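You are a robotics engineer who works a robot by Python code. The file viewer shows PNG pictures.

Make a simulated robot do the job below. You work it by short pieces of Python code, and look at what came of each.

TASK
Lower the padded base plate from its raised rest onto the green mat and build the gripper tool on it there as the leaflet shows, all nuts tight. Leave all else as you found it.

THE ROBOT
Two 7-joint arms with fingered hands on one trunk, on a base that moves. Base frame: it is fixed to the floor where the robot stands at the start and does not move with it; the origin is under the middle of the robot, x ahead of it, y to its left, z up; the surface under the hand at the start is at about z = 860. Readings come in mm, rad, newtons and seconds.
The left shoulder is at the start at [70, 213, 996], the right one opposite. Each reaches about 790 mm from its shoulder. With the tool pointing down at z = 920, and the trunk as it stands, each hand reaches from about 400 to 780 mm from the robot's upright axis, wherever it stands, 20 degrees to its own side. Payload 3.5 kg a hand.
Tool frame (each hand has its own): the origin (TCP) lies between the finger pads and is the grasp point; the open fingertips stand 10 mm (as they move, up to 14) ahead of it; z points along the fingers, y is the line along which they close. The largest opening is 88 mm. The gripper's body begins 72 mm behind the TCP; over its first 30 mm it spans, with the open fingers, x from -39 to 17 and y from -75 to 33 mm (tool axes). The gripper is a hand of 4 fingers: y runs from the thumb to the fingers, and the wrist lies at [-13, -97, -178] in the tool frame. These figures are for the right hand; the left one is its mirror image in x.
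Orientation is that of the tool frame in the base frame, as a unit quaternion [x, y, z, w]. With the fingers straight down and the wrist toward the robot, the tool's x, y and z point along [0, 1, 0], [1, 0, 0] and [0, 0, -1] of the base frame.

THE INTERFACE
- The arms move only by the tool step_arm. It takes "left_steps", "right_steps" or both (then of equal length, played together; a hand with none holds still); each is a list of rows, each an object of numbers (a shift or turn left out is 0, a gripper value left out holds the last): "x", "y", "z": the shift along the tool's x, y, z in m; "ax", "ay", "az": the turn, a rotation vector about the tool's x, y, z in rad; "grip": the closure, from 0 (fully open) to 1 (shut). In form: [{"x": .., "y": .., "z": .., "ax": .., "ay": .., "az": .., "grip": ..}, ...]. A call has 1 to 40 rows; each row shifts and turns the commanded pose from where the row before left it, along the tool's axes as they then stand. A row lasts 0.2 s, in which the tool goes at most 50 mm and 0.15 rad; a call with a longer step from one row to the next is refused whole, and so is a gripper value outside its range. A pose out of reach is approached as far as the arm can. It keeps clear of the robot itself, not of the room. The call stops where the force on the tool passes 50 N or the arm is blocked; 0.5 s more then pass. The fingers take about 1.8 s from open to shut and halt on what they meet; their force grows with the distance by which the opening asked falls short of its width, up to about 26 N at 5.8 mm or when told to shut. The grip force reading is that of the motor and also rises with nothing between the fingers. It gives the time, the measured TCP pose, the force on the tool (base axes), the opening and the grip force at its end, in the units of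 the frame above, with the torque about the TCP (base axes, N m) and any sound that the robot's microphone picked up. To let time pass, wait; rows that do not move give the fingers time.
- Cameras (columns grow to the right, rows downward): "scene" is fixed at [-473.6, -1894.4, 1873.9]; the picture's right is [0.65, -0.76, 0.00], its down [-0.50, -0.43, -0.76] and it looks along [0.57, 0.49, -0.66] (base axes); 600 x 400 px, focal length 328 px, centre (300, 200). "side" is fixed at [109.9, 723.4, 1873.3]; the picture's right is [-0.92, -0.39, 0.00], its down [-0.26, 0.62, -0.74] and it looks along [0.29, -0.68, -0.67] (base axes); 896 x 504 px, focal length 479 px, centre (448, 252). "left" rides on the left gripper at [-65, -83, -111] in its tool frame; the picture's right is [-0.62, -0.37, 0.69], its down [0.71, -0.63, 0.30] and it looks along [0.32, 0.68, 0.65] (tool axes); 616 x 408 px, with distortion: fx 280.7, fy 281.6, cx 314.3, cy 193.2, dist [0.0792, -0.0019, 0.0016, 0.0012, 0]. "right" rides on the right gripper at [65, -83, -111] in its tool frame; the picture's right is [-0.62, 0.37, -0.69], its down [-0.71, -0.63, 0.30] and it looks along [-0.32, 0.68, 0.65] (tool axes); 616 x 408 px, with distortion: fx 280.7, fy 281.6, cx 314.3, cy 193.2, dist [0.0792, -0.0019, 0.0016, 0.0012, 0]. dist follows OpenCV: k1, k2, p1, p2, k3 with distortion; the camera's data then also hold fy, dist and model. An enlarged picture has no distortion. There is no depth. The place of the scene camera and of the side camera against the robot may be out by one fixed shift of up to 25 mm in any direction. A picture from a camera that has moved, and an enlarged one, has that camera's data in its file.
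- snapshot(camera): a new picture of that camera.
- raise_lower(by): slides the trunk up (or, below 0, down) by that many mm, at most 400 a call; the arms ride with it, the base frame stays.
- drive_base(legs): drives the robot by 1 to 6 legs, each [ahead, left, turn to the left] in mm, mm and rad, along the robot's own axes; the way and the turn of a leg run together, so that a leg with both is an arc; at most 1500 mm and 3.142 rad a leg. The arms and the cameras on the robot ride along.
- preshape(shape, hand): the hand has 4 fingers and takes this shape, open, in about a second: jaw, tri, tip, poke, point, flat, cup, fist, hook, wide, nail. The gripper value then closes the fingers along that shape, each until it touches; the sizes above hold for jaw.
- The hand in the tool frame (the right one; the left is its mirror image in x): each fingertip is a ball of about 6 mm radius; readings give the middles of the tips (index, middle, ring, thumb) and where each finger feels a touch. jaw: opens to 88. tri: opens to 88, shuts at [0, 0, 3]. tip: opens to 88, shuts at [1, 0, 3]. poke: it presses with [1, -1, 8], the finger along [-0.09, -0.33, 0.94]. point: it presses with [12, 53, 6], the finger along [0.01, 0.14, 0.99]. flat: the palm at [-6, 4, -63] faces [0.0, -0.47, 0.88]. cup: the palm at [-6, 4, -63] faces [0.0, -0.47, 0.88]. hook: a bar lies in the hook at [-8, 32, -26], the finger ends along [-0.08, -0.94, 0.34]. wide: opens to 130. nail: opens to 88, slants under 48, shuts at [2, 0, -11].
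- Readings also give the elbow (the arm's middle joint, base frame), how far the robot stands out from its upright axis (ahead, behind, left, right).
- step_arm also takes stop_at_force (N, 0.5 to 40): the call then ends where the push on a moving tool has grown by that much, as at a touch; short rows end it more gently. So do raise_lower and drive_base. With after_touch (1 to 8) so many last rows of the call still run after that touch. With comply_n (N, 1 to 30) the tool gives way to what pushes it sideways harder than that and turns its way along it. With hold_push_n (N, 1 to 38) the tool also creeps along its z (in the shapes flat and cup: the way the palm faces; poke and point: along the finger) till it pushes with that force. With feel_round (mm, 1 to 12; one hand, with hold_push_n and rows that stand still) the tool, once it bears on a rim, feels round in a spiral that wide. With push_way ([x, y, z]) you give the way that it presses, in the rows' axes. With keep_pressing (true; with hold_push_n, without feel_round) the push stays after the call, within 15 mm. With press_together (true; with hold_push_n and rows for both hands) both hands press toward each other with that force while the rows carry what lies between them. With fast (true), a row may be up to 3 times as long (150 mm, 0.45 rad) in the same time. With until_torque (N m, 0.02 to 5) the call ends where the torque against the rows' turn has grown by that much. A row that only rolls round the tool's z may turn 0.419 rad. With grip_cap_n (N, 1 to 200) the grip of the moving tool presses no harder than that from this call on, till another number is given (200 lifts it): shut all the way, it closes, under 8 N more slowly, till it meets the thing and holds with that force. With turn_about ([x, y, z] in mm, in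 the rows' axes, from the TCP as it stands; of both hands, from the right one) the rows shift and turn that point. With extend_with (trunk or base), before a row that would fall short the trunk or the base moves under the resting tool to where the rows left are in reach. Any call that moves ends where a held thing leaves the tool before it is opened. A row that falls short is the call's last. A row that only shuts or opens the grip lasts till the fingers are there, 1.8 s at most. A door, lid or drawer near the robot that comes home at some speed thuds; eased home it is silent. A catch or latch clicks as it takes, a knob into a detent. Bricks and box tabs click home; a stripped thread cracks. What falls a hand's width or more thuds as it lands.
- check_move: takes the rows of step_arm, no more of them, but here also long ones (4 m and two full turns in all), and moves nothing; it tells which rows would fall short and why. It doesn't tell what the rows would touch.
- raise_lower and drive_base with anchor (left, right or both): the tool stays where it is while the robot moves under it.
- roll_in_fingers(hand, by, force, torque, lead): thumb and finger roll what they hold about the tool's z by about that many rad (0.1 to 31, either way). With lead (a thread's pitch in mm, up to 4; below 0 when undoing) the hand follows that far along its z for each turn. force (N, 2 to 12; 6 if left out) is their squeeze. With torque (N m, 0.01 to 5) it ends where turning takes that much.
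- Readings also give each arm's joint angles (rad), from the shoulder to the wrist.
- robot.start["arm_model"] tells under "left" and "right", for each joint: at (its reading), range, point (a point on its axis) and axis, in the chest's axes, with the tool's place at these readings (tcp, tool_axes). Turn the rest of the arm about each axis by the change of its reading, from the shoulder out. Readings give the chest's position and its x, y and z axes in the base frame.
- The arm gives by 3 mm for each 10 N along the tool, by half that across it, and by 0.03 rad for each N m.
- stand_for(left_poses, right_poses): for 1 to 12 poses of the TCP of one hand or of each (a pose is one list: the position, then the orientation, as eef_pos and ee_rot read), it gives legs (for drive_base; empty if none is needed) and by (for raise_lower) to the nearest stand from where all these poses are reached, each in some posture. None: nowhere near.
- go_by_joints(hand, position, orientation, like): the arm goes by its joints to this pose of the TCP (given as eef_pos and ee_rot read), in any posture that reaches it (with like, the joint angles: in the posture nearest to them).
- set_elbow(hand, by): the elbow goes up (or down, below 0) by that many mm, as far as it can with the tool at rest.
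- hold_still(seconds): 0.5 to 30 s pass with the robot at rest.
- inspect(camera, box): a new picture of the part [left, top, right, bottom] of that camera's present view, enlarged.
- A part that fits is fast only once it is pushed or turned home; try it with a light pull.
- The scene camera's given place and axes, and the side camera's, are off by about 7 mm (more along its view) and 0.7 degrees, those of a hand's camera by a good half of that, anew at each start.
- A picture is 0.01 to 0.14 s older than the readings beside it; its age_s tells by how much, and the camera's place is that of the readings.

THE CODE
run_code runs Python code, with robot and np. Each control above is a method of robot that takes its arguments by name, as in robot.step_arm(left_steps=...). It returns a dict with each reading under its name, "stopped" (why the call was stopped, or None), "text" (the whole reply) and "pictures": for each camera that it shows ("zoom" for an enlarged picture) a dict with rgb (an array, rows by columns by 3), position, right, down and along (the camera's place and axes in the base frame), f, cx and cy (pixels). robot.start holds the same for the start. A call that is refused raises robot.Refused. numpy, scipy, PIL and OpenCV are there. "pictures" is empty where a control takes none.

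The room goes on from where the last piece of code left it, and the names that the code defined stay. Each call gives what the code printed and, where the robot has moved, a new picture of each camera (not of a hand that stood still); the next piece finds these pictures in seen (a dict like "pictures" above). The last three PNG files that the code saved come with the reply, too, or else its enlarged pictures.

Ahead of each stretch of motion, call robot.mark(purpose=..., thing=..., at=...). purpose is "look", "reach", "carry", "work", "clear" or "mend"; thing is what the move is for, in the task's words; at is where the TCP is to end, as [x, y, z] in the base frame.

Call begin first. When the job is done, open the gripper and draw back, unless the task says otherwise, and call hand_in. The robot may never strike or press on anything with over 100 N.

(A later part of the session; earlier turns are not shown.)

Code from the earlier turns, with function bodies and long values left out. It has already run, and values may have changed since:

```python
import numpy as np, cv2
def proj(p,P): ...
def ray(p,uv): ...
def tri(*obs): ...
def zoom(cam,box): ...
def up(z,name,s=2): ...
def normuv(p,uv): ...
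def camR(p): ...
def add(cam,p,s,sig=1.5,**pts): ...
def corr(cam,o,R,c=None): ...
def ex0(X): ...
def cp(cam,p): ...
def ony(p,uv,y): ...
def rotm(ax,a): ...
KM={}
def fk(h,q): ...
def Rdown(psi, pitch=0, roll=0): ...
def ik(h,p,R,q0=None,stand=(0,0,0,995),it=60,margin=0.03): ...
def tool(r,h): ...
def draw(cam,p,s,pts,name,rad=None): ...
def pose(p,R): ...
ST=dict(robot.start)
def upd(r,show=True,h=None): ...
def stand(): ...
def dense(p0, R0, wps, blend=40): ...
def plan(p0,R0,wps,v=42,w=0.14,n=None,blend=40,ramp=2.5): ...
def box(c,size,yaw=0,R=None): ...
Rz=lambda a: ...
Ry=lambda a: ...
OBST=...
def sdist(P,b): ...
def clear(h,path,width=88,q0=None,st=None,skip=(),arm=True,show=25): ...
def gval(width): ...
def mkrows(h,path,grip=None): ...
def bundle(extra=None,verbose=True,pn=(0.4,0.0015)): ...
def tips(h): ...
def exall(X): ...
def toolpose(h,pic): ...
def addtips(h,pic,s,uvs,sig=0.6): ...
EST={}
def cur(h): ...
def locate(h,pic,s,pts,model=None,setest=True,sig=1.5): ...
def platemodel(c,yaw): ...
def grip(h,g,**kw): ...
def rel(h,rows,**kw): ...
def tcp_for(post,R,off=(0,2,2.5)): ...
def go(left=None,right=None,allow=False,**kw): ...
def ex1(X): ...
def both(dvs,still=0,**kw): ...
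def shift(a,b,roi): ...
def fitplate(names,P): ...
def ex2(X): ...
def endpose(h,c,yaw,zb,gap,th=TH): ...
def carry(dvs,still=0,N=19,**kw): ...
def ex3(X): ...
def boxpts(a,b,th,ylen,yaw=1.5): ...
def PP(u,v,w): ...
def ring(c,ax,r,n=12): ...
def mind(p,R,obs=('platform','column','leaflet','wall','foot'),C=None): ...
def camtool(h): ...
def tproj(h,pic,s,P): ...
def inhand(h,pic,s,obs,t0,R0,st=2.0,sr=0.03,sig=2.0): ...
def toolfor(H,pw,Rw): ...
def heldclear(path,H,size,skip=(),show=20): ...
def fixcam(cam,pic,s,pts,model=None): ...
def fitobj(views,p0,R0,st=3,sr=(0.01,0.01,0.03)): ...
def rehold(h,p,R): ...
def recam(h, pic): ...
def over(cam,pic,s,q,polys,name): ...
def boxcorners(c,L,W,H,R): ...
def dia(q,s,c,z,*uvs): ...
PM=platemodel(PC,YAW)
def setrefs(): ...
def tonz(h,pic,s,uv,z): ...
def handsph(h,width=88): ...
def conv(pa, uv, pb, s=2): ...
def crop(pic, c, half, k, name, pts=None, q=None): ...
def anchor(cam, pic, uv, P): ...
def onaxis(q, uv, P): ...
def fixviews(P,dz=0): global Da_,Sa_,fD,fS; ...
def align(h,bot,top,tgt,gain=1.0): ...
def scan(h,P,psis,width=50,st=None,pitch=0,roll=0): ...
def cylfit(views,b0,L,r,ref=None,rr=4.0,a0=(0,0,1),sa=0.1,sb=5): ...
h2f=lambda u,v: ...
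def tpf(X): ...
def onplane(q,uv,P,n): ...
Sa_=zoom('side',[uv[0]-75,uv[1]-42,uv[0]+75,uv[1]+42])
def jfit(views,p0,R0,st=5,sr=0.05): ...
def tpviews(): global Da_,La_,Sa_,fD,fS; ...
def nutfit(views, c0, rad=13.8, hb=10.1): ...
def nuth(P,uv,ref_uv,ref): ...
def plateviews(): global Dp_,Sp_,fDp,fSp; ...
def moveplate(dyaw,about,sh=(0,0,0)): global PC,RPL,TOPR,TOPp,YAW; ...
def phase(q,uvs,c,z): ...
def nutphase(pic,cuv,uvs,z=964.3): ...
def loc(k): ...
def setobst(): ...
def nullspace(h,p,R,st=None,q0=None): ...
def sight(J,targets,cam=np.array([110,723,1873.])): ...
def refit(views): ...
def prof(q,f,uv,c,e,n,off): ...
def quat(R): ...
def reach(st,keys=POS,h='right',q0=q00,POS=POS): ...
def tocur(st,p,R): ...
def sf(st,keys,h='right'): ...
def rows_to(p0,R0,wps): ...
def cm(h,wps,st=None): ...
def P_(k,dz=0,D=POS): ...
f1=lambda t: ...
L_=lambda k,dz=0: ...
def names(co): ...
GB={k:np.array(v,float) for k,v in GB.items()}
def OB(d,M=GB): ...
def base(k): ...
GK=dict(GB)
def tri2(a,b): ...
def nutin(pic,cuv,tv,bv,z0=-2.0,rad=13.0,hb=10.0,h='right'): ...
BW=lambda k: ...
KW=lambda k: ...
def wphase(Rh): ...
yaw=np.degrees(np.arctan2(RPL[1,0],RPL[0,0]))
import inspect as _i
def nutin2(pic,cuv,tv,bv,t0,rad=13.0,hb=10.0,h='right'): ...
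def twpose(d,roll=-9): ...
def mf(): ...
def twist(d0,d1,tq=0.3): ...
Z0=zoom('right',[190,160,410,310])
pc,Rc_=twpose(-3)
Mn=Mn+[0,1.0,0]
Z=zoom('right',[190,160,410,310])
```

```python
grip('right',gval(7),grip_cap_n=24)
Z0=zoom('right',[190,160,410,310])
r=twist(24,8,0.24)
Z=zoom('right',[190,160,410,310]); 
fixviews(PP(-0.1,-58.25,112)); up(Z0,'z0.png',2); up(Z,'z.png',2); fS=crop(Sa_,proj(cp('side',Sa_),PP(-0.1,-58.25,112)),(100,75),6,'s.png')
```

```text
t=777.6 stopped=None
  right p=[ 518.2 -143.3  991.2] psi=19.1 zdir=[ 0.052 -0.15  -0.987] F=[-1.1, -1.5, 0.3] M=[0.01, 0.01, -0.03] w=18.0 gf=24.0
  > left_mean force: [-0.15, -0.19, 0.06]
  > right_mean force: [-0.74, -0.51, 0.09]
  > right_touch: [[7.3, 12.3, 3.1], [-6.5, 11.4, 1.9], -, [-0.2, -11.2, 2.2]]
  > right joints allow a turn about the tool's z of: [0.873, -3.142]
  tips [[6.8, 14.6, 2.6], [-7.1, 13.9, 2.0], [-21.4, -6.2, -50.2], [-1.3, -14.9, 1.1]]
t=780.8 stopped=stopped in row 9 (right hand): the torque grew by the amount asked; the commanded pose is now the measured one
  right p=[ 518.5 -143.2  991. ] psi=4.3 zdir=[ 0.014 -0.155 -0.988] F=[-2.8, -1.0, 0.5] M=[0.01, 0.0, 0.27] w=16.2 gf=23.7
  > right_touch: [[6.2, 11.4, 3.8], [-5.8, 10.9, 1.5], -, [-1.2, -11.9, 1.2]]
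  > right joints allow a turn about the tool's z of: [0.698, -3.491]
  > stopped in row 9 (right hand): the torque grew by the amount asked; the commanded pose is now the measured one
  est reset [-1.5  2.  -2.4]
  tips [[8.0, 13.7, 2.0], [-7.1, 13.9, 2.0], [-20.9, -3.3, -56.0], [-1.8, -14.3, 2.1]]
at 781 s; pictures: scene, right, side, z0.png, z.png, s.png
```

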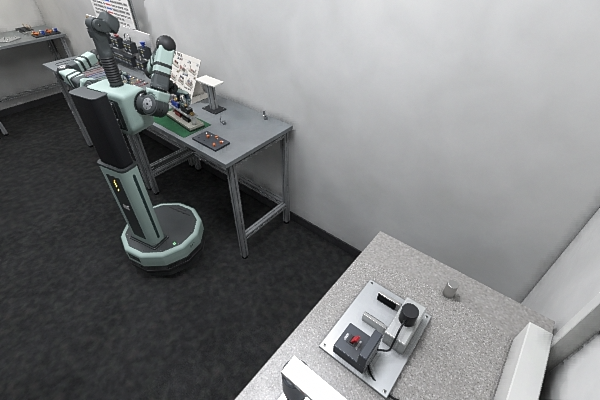

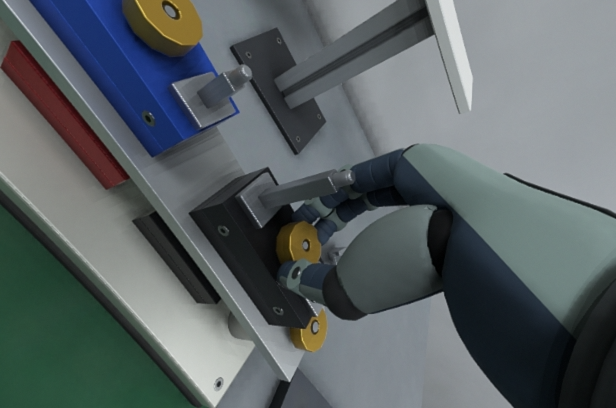

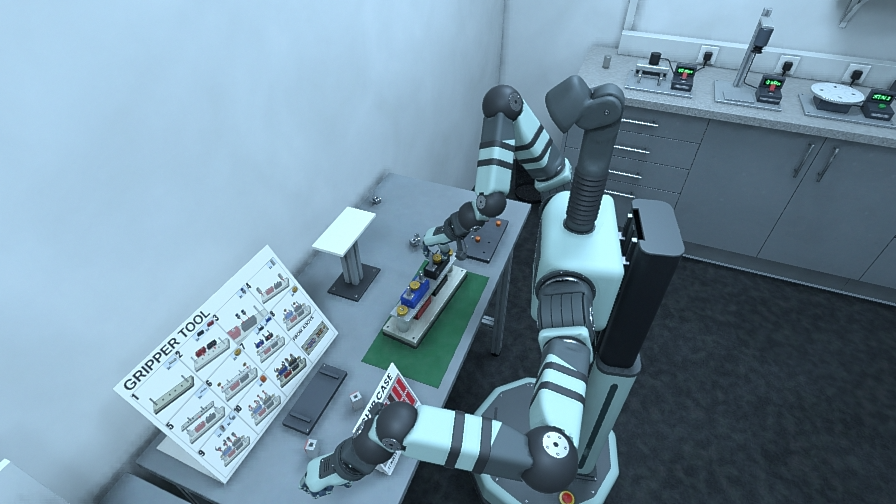

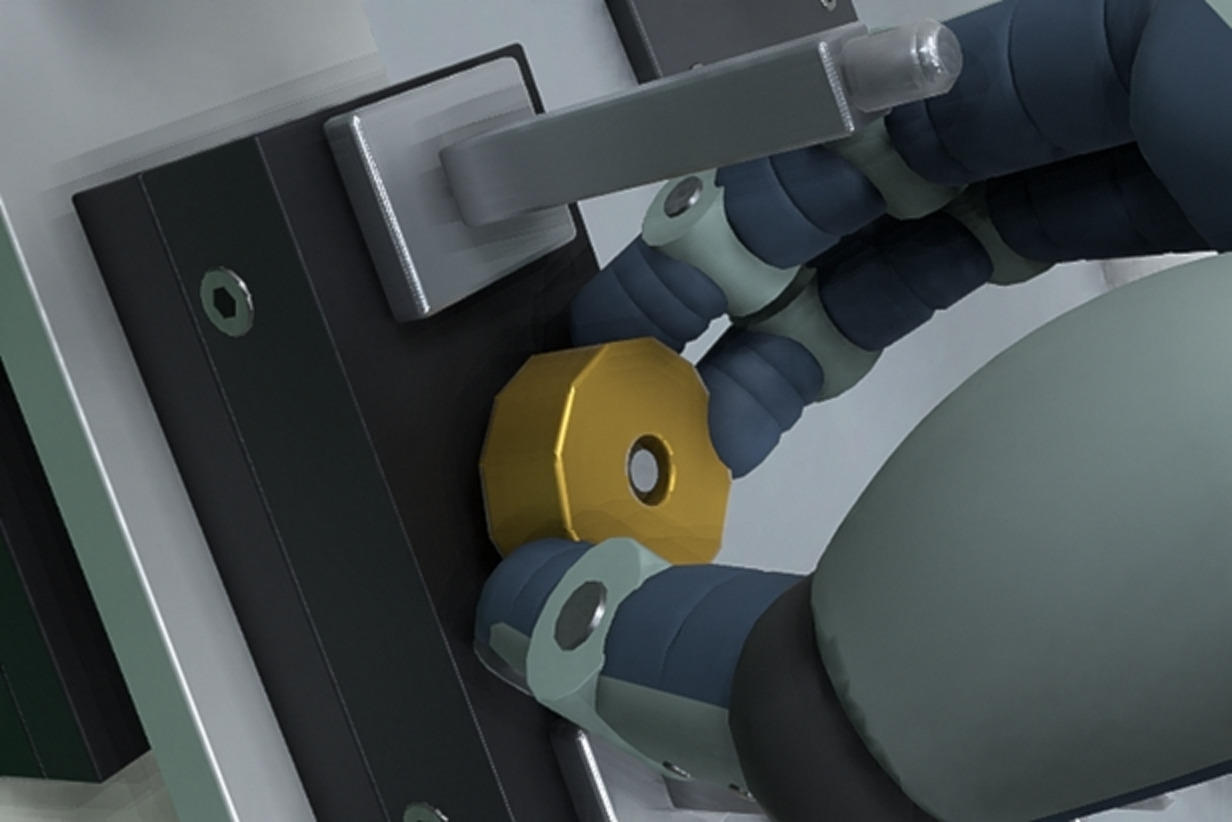

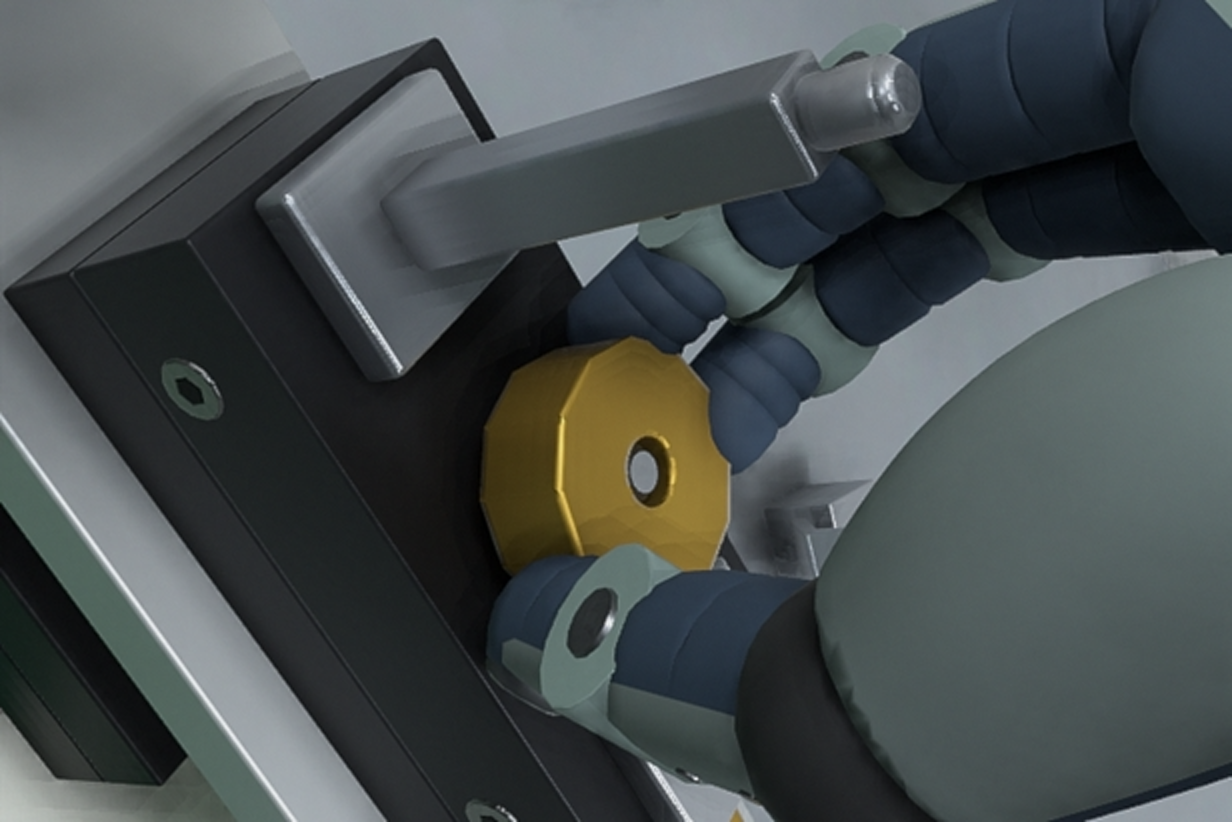

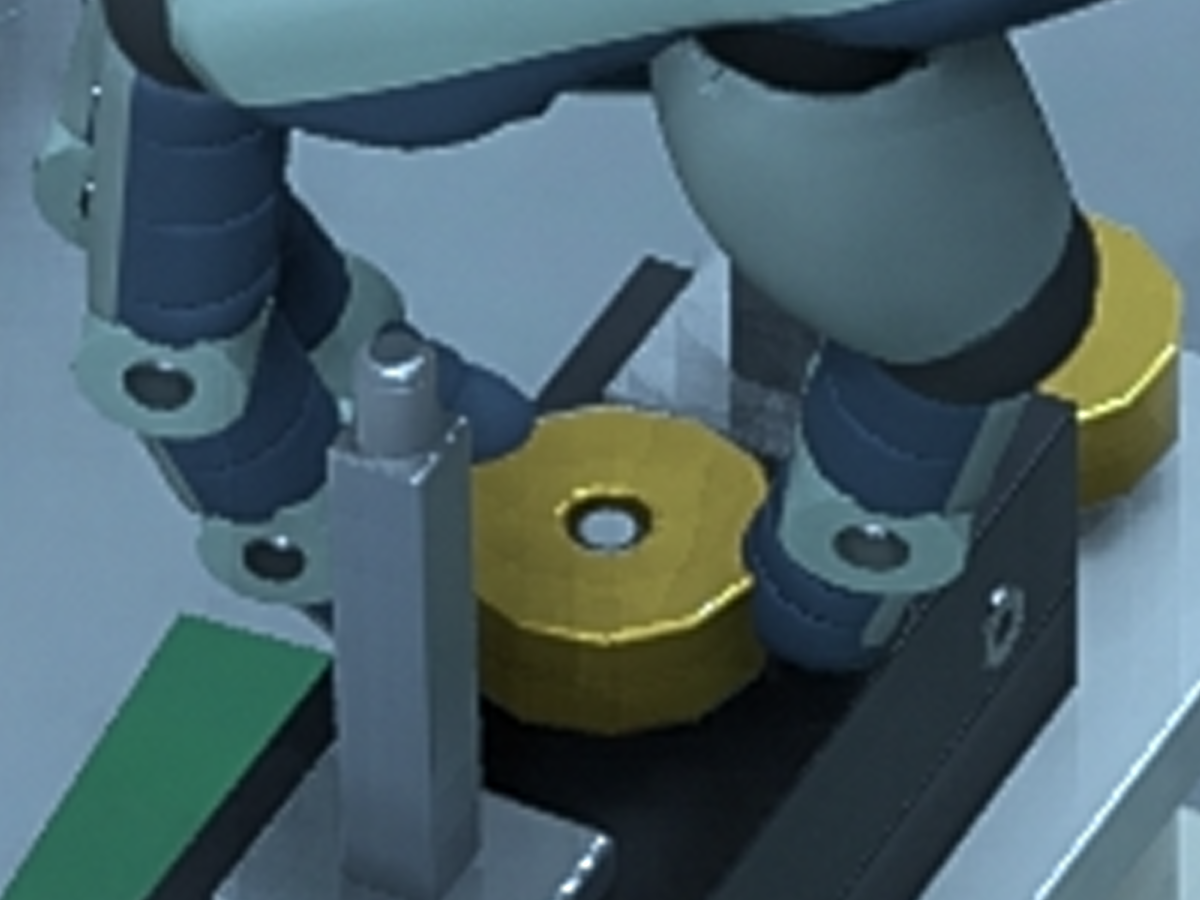

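```python
A=zoom('side',[190,415,290,485]); up(A,'a.png',1.4)
B=zoom('side',[255,310,345,400]); up(B,'b.png',1.6)
C=zoom('side',[285,385,385,470]); up(C,'c.png',1.6)
```

```text
at 781 s; pictures: a.png, b.png, c.png
```

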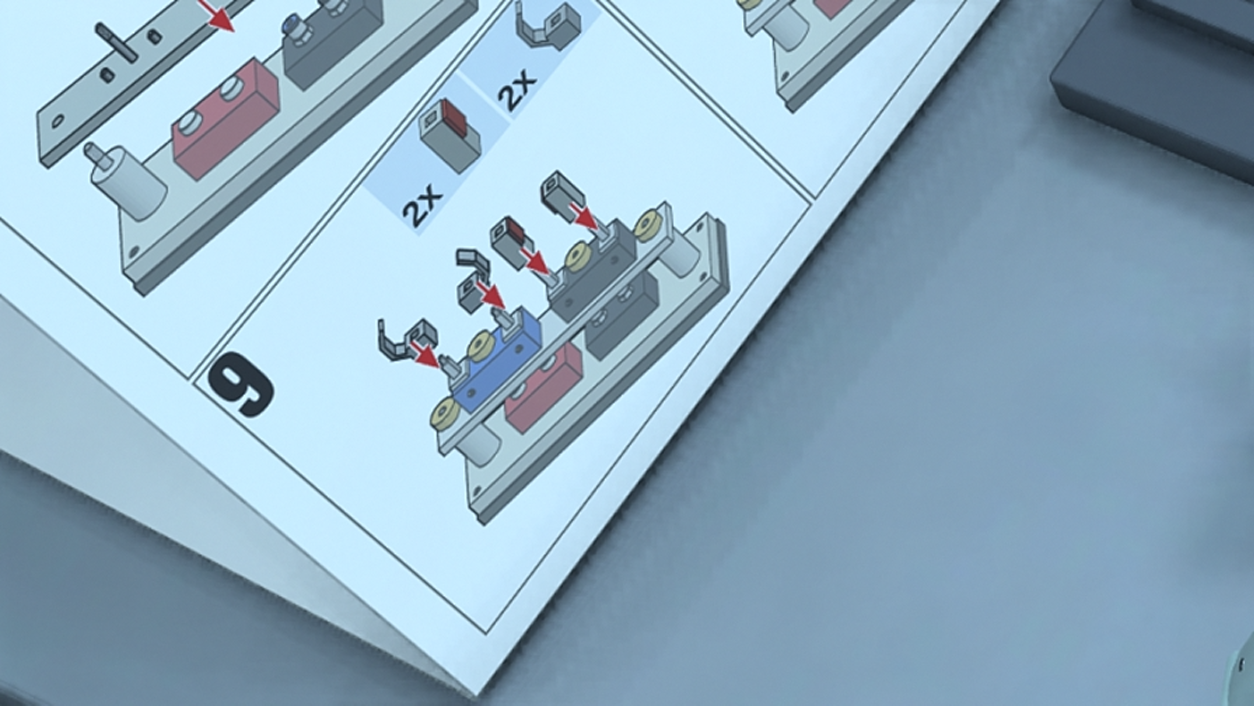

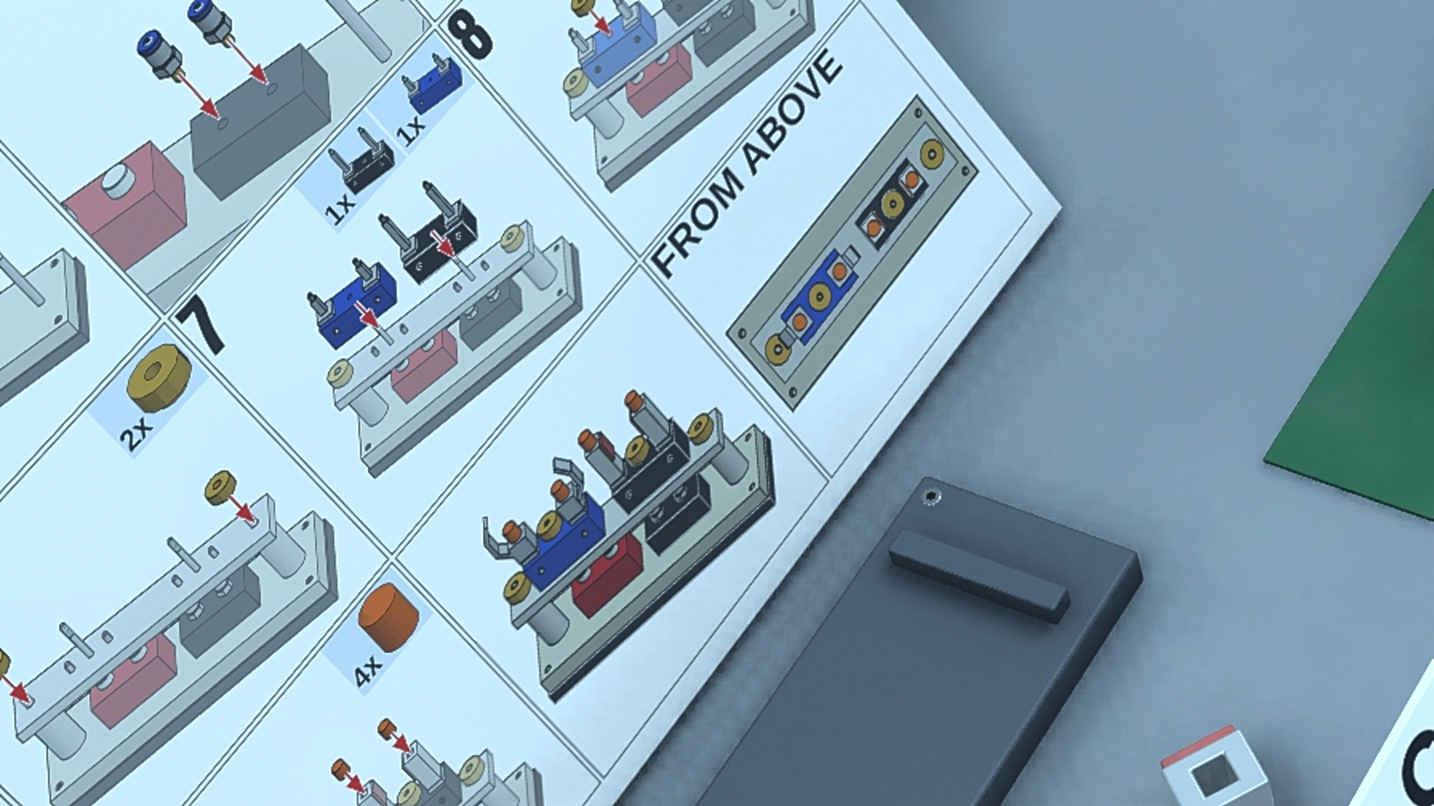

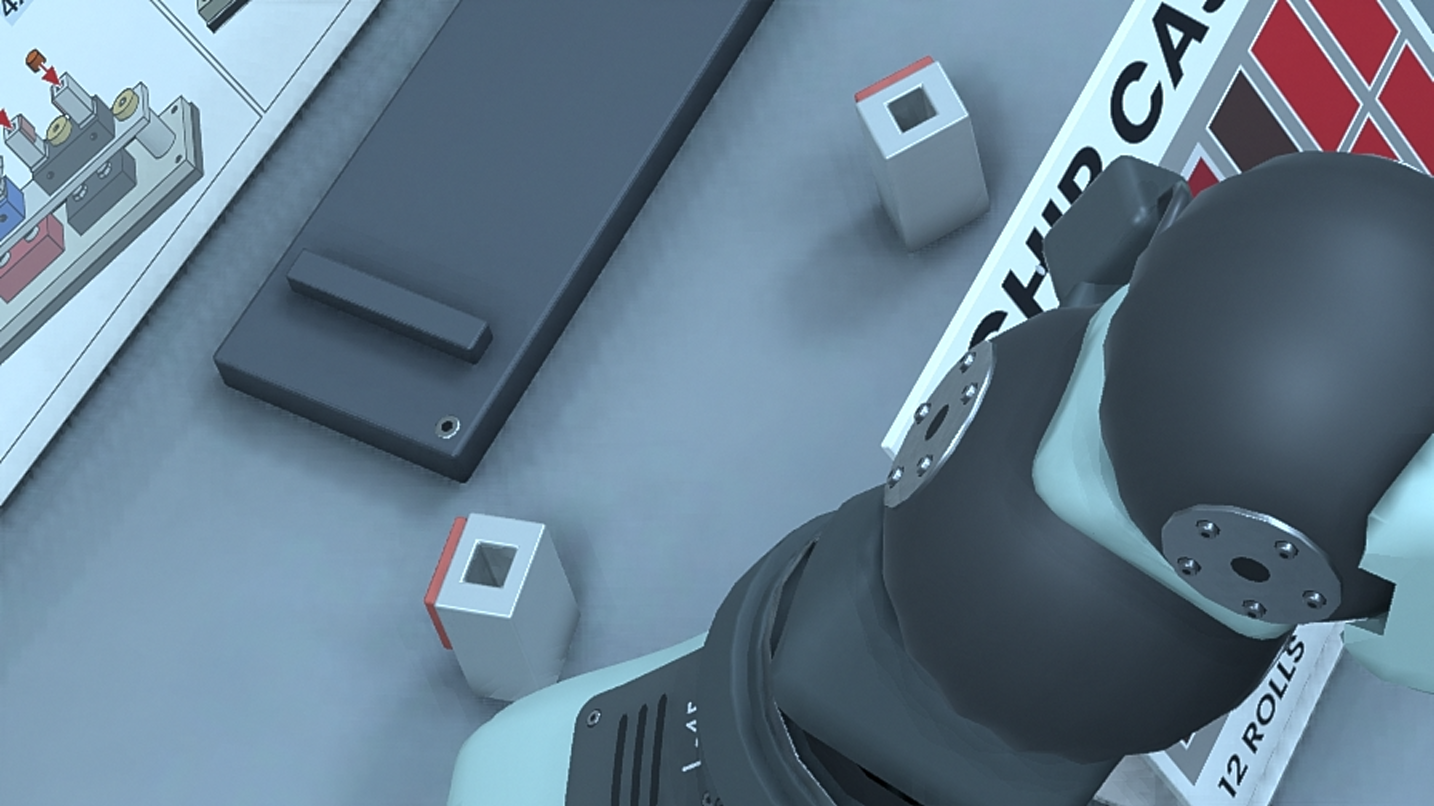

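```python
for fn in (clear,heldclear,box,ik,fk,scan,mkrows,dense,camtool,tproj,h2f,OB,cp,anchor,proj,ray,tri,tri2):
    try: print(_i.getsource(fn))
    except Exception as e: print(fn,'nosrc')
print({k:(np.round(np.array(v).min(0)).tolist(),np.round(np.array(v).max(0)).tolist()) if isinstance(v,np.ndarray) else v for k,v in OBST.items()})
print({k:np.round(v,1).tolist() for k,v in PM.items()})
print(GK); print(GB)
```

```text
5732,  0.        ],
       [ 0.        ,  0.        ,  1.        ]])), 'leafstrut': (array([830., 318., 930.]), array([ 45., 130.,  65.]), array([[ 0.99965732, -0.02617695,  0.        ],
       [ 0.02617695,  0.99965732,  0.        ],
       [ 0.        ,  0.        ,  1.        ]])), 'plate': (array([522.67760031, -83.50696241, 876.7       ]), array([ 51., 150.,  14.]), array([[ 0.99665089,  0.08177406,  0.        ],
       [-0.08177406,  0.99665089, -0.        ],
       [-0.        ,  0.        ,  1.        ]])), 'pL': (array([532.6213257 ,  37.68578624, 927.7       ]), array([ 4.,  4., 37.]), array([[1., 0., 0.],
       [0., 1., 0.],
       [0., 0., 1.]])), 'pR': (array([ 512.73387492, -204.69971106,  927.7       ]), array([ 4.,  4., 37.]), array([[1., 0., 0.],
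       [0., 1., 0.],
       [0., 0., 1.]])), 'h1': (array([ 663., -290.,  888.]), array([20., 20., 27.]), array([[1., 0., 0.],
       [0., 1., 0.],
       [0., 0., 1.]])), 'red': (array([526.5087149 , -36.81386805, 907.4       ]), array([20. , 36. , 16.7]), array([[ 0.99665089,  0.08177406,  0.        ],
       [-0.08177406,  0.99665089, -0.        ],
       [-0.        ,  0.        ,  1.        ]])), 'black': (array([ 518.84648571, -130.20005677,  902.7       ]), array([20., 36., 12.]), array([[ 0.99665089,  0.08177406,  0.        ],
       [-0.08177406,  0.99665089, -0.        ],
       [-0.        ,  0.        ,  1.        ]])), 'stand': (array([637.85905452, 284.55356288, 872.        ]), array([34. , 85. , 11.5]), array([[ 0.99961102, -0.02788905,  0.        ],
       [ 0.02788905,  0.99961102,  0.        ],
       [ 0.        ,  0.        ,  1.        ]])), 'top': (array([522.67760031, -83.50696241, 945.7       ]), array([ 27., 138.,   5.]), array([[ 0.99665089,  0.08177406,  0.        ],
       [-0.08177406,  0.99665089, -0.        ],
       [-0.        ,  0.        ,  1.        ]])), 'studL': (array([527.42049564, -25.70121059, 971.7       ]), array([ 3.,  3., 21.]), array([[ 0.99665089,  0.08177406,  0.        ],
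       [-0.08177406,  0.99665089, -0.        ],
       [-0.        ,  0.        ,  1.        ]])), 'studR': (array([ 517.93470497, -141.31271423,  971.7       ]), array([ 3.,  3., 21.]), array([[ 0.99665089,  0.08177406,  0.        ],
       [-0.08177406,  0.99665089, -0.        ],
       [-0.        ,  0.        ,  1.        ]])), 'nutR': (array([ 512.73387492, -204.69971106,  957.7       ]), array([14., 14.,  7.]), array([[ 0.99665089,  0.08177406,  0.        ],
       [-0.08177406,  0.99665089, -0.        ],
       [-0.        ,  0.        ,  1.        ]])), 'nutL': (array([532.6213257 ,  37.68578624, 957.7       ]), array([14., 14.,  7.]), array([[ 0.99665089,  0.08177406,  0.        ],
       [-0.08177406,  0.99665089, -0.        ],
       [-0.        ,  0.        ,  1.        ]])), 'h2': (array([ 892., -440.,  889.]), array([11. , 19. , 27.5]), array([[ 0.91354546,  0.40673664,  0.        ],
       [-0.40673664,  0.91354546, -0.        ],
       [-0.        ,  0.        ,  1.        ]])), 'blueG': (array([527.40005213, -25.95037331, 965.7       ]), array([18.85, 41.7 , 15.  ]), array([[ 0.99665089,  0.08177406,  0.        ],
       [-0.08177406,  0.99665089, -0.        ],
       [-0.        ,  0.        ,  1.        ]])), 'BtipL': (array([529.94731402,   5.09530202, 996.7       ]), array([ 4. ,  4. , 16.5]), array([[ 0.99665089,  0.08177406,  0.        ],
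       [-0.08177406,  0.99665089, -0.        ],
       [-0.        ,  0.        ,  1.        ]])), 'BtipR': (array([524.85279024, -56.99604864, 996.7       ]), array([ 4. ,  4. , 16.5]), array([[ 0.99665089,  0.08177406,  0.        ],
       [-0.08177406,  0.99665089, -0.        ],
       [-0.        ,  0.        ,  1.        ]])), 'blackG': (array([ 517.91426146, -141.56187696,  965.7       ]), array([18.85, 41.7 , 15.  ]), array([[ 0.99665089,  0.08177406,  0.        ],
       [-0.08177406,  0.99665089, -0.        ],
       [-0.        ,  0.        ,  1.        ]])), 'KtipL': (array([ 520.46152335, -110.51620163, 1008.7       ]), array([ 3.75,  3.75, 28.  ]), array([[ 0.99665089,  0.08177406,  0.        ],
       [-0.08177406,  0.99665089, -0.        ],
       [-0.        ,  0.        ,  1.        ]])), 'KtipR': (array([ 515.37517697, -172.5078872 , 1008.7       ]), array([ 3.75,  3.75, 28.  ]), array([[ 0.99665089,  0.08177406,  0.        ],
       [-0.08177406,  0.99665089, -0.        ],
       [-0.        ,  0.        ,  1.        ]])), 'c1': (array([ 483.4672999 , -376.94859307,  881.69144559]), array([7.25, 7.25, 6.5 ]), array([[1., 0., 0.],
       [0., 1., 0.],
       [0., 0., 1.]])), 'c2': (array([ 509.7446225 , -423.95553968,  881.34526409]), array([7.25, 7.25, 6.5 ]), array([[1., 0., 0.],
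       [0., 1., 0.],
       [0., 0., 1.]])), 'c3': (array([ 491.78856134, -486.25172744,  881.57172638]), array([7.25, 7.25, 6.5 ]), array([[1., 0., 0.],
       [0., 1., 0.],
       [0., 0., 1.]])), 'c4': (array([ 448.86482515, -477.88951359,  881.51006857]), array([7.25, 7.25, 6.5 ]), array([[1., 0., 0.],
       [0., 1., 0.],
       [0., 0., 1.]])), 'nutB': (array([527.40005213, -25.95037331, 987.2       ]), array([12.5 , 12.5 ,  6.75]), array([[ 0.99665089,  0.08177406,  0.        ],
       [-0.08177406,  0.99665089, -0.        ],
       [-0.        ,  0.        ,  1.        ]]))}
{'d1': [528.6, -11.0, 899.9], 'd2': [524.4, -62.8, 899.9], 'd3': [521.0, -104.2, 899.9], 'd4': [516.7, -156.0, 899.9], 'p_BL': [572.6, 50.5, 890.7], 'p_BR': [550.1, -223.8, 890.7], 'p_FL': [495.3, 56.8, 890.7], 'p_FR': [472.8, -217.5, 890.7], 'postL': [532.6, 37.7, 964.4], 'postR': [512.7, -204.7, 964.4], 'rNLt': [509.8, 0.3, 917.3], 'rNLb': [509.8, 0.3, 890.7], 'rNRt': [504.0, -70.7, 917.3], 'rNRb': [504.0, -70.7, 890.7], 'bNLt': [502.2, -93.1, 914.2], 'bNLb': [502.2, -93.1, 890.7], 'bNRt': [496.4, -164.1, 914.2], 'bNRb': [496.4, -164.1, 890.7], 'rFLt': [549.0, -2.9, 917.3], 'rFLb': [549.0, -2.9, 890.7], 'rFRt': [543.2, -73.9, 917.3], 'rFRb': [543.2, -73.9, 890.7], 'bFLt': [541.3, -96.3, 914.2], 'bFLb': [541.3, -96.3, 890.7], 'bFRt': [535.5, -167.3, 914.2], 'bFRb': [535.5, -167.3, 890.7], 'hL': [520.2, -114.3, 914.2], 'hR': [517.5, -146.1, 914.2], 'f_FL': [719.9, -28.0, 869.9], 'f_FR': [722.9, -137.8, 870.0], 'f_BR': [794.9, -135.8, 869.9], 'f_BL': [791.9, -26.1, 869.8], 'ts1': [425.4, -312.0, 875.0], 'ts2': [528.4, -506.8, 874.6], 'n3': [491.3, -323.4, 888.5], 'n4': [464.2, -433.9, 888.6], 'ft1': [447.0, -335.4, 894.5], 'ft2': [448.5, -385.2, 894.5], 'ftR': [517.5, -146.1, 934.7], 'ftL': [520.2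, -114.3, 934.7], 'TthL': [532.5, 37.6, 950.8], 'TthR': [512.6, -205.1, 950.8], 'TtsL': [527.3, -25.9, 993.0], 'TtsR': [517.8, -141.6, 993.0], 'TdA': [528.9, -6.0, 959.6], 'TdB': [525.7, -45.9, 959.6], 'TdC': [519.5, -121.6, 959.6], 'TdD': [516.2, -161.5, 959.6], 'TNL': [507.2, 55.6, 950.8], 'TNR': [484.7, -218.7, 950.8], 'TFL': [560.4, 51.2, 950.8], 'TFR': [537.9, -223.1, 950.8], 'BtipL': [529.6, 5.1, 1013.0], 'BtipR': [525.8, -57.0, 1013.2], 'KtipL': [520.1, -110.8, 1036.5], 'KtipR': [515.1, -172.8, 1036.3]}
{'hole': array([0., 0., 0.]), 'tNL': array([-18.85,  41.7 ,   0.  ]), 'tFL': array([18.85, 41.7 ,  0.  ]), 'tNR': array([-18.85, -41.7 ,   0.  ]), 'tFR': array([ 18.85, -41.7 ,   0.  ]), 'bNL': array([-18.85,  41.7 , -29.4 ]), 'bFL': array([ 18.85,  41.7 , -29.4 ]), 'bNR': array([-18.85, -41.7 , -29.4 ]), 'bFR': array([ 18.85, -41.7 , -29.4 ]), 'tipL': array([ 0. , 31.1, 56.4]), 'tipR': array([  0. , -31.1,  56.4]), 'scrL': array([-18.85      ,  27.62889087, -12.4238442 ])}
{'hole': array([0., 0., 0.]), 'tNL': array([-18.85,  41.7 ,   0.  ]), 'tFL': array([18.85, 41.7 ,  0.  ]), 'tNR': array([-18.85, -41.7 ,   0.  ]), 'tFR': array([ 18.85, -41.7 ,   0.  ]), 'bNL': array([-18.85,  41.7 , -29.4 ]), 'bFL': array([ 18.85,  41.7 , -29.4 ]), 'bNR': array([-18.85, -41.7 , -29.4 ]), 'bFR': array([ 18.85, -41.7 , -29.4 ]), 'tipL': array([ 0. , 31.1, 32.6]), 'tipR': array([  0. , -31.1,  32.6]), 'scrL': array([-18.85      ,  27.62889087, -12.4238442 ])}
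at 781 s; pictures: none, as the robot has not moved
```

```python
OBST['nutK']=box(PP(-0.1,-58.25,96.3),(25,25,13.5),yaw)
G2=np.array([565.8,395.9,904.5]); G1=np.array([538.7,262.7,904.5]); H2=np.array([889.1,-447.4,881.]); H1=np.array([668.9,-296.6,880.4])
print('g2'); scan('left',G2-[0,0,6],[15,105,-75],width=45)
print('g1'); scan('left',G1-[0,0,6],[-122,-32,58],width=45)
print('h2'); scan('right',H2-[0,0,4],[-24],width=45)
print('h1'); scan('right',H1-[0,0,4],[-118.4,61.6],width=45)
print('A'); scan('left',PP(0,-27.1,131),[-95,-5],width=40)
print('B'); scan('left',PP(0,-89.3,131),[-5,85],width=40)
print('blueL'); scan('right',PP(0,88.9,109),[-5],width=40)
print('blueR'); scan('right',PP(0,26.6,109),[-5,175],width=40)
```

```text
g2
  psi 15 err 0.0 d 451 [ 2.21  1.06  0.53  1.56  0.54  0.   -1.05] {'card': 10, 'cardback': 11, 'g2': 5}
  psi 105 err 0.0 d 491 [ 1.9   0.42  0.61  1.05  1.37 -0.12  0.55] {'g2': 5}
  psi -75 err 0.3 d 557 [ 1.63  0.64  0.52  0.37  0.16 -1.6  -2.22] {'g2': 5, 'stand': 19}
g1
  psi -122 err 0.0 d 497 [ 1.99  0.41  0.23  1.08  0.33 -1.46 -2.87] {'g1': 2}
  psi -32 err 0.0 d 411 [ 2.25  1.08  0.55  1.78  0.46 -0.29 -1.61] {'card': -2, 'cardback': -2, 'g1': 5}
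  psi 58 err 0.0 d 348 [2.17 0.59 0.67 1.97 1.18 0.33 0.45] {'card': -6, 'cardback': -5, 'g1': 2}
h2
  psi -24 err 0.0 d 533 [ 1.75  0.49  0.48  0.69  0.61 -0.25 -0.35] {'table': 6, 'wall': 8, 'h2': 3}
h1
  psi -118.4 err 0.0 d 463 [ 1.9  -0.03  0.34  1.12  1.38 -0.9   1.43] {'table': 6, 'platform': -6, 'h1': -11}
  psi 61.6 err 0.0 d 400 [ 2.15  1.05  0.6   1.83  0.41 -0.21 -1.6 ] {'table': 6, 'h1': -5}
A
  psi -95 err 0.0 d 354 [ 2.24  0.27  1.02  1.79  0.3  -0.68 -1.52] {'BtipR': 18, 'KtipL': 15, 'KtipR': 20, 'nutK': 19}
  psi -5 err 0.0 d 267 [2.53 0.   1.16 2.12 0.88 0.01 0.24] {'KtipL': 15}
B
  psi -5 err 0.0 d 286 [ 2.55 -0.19  1.23  1.98  0.89 -0.06  0.34] {'KtipR': 15}
  psi 85 err 80.8 d 346 [ 2.47 -0.37  1.26  1.63  1.44 -0.73  1.38] {'KtipL': 20, 'KtipR': 15, 'nutK': 19}
blueL
  psi -5 err 0.0 d 318 [ 2.47 -0.29  1.1   1.81  1.15 -0.23  0.74] {'blueG': 11, 'BtipL': 15, 'nutB': 12}
blueR
  psi -5 err 0.0 d 270 [ 2.51 -0.12  1.1   2.09  1.14 -0.15  0.82] {'blueG': 11, 'BtipR': 15, 'nutB': 12}
  psi 175 err 0.0 d 406 [ 2.24  0.03  0.76  1.46  0.33 -1.35 -2.48] {'blueG': 11, 'BtipR': 15, 'nutB': 12}
at 781 s; pictures: none, as the robot has not moved
```

```python
p,R=tool(ST,'right')
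up0=(p+[0,0,70],R)
print(f1(cm('right',[up0,(H2+[0,0,60],Rdown(-24)),(H2-[0,0,4],Rdown(-24)),(np.array([700,-380,1000.]),Rdown(-10)),(np.array([600,-200,1090.]),Rdown(-5)),(PP(0,88.9,170),Rdown(-4.7)),(PP(0,88.9,109),Rdown(-4.7))])))
for ps in (120,):
    print(f1(cm('right',[up0,(H1+[0,0,60],Rdown(61.6)),(H1-[0,0,4],Rdown(61.6)),(H1+[-20,0,100],Rdown(70)),(np.array([590,-190,1070.]),Rdown(ps)),(PP(0,26.6,170),Rdown(175.3)),(PP(0,26.6,109),Rdown(175.3))])))
print(KM['right']['rng'].round(2))
```

```text
every row is in reach
every row is in reach
[[-1.15  2.97]
 [-0.4   2.57]
 [-2.57  2.57]
 [ 0.03  2.51]
 [-1.47  1.47]
 [-2.01  2.01]
 [-3.    3.  ]]
at 781 s; pictures: scene, side
```

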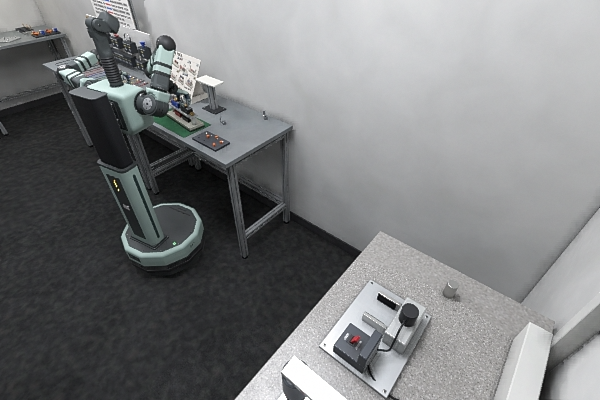

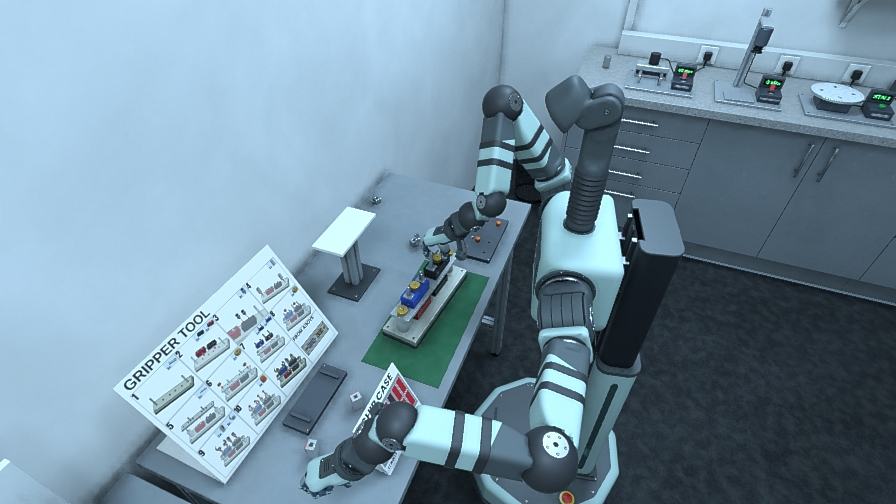

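```python
p,R=cur('right')
WR=[(p+[0,2,68],R,15),(np.array([640,-290,1045.]),Rdown(-8),80),(H2+[-12,4,95],Rdown(-24),40),(H2+[0,0,42],Rdown(-24))]
WL=[(np.array([540,440,985.]),Rdown(22),40),(G2+[0,0,36],Rdown(15))]
pr=plan(*cur('right'),WR); pl=plan(*cur('left'),WL,n=len(pr)); print(len(pr))
q=clear('right',pr,width=36); q=clear('left',pl,width=42)
print([a[0].round().tolist() for a in pr[:7]])
```

```text
17
right ikerr 0.3 {'wall': (10, 'finger', 16), 'studR': (16, 'tip', 0), 'h2': (6, 'tip', 16), 'blackG': (17, 'tip', 0), 'KtipL': (18, 'finger', 0), 'KtipR': (5, 'curl', 0), 'nutK': (8, 'tip', 0)}
left ikerr 0.3 {}
[[518.0, -143.0, 1007.0], [518.0, -142.0, 1038.0], [534.0, -160.0, 1057.0], [559.0, -191.0, 1054.0], [584.0, -221.0, 1051.0], [609.0, -251.0, 1048.0], [637.0, -279.0, 1043.0]]
at 781 s; pictures: none, as the robot has not moved
```

```python
robot.mark(purpose='clear',thing='small nut on the black gripper block',at=list((p+[0,2,78]).round()))
grip('right',gval(35))
p,R=cur('right')
robot.mark(purpose='reach',thing='hook finger (right hand) and straight finger (left hand)',at=list((H2+[0,0,42]).round()))
WR=[(p+[1,2,80],R,18),(np.array([650,-280,1050.]),Rdown(-8),80),(H2+[-12,4,95],Rdown(-24),40),(H2+[0,0,42],Rdown(-24))]
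go(right=WR,left=WL,gl=gval(40),v=36)
ZR=zoom('right',[150,190,370,400]); up(ZR,'zr.png',2)
ZL=zoom('left',[246,190,466,400]); up(ZL,'zl.png',2)
```

```text
t=782.3 stopped=None
  right p=[ 518.5 -143.1  991.4] psi=4.0 zdir=[ 0.008 -0.155 -0.988] F=[-0.4, -0.2, -0.2] M=[0.0, 0.0, -0.03] w=35.6 gf=0.1
  > left_mean force: [-0.11, -0.04, 0.24]
  > right_mean force: [-0.5, -0.67, 0.1]
  > right joints allow a turn about the tool's z of: [0.698, -3.491]
  tips [[8.6, 23.7, 3.8], [-7.1, 23.9, 2.7], [-20.9, -5.9, -47.9], [1.1, -24.6, 1.6]]
t=787.4 stopped=None
  left p=[566.6 394.5 941.8] psi=15.2 zdir=[-0.001 -0.002 -1.   ] F=[0.1, -0.2, 0.8] M=[0.02, 0.0, 0.05] w=40.1 gf=0.1
  right p=[ 889.2 -448.   926.1] psi=-23.8 zdir=[ 0.003  0.002 -1.   ] F=[0.4, -0.6, 0.5] M=[0.01, 0.0, -0.01] w=35.8 gf=0.0
  > left joints allow a turn about the tool's z of: [1.571, -1.745]
  > right joints allow a turn about the tool's z of: [0.349, -0.873]
at 787 s; pictures: scene, right, left, side, zr.png, zl.png
```

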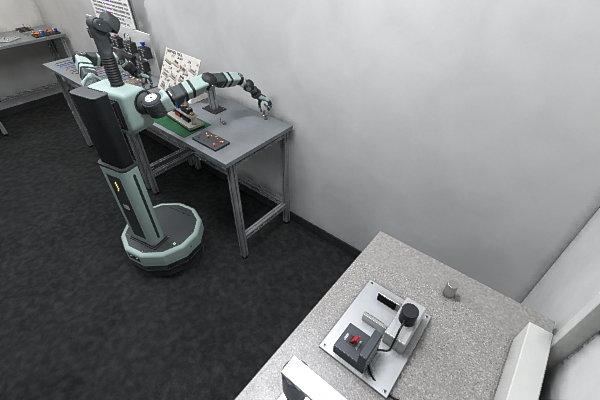

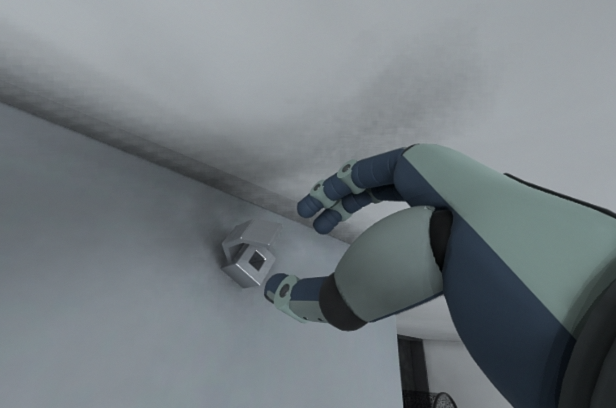

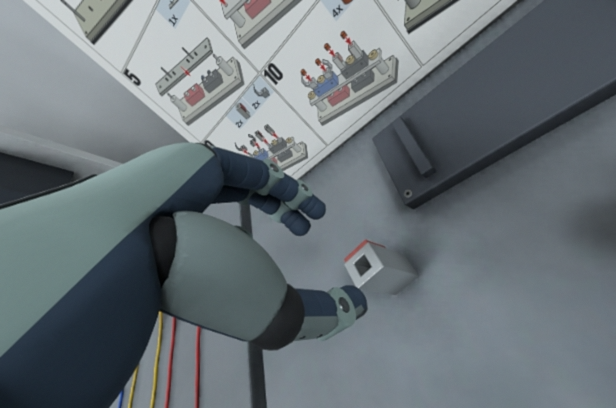

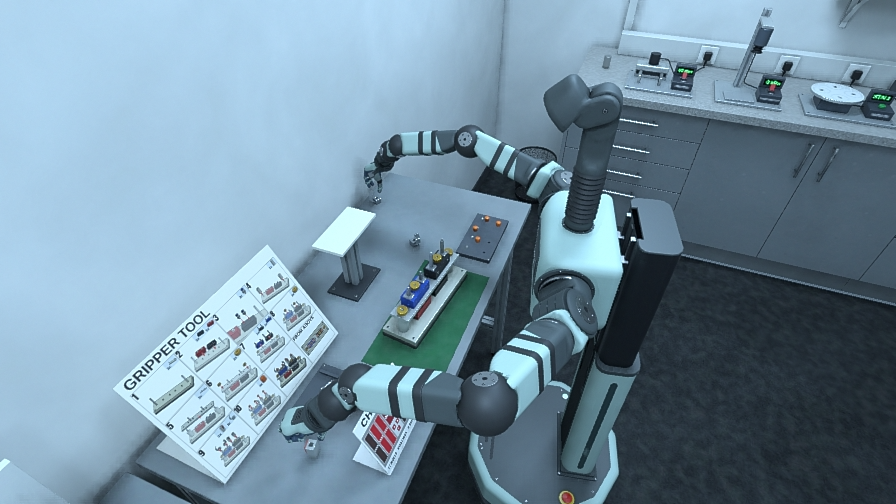

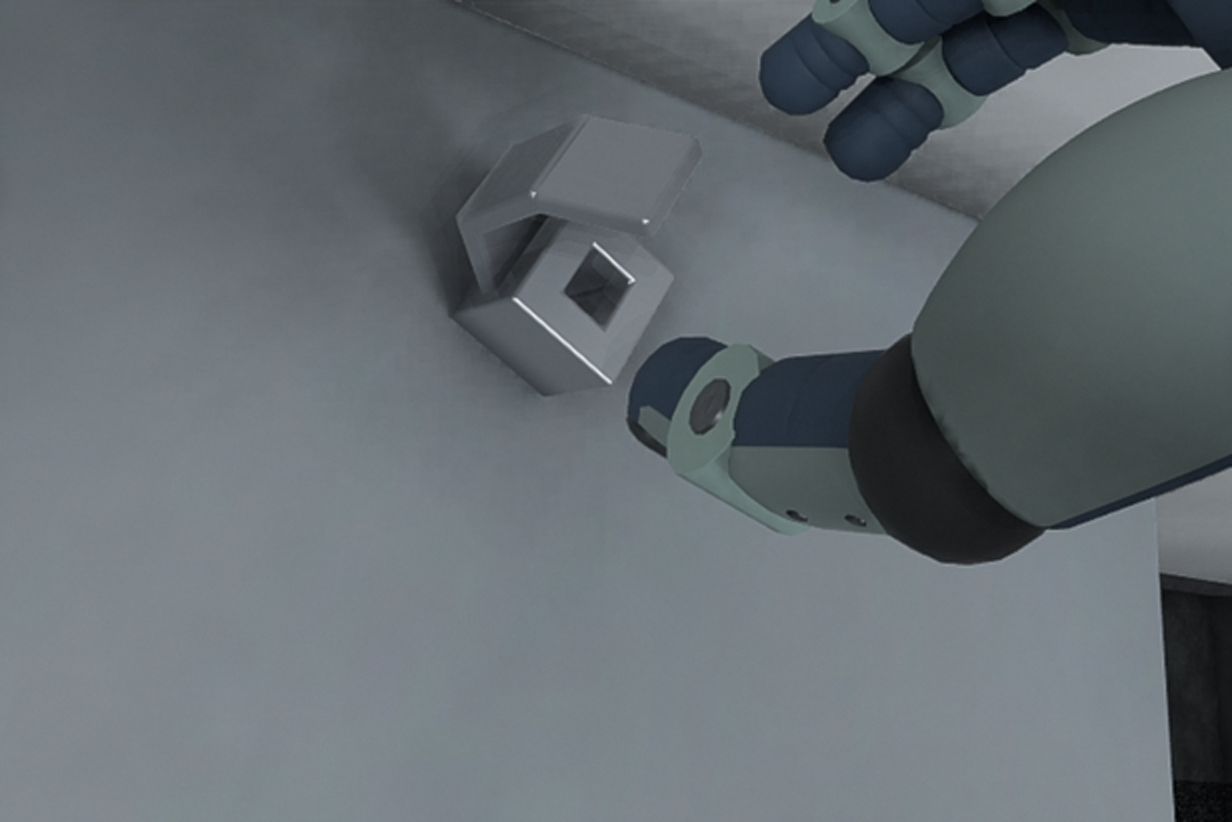

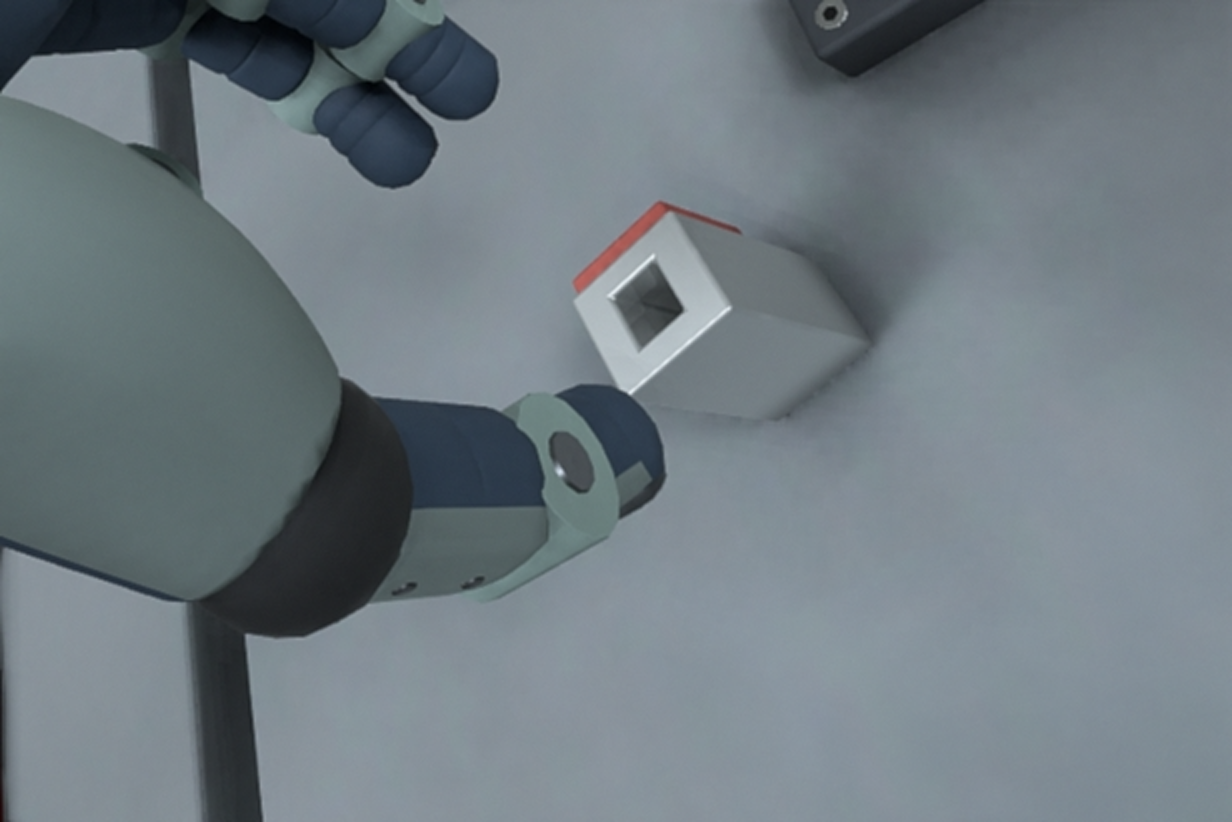

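```python
ZR=zoom('right',[195,212,315,292]); up(ZR,'zr.png',2)
ZL=zoom('left',[322,230,442,310]); up(ZL,'zl.png',2)
ZW=zoom('right',[120,110,400,297]); up(ZW,'zw.png',2)
```

```text
at 787 s; pictures: zr.png, zl.png, zw.png
```

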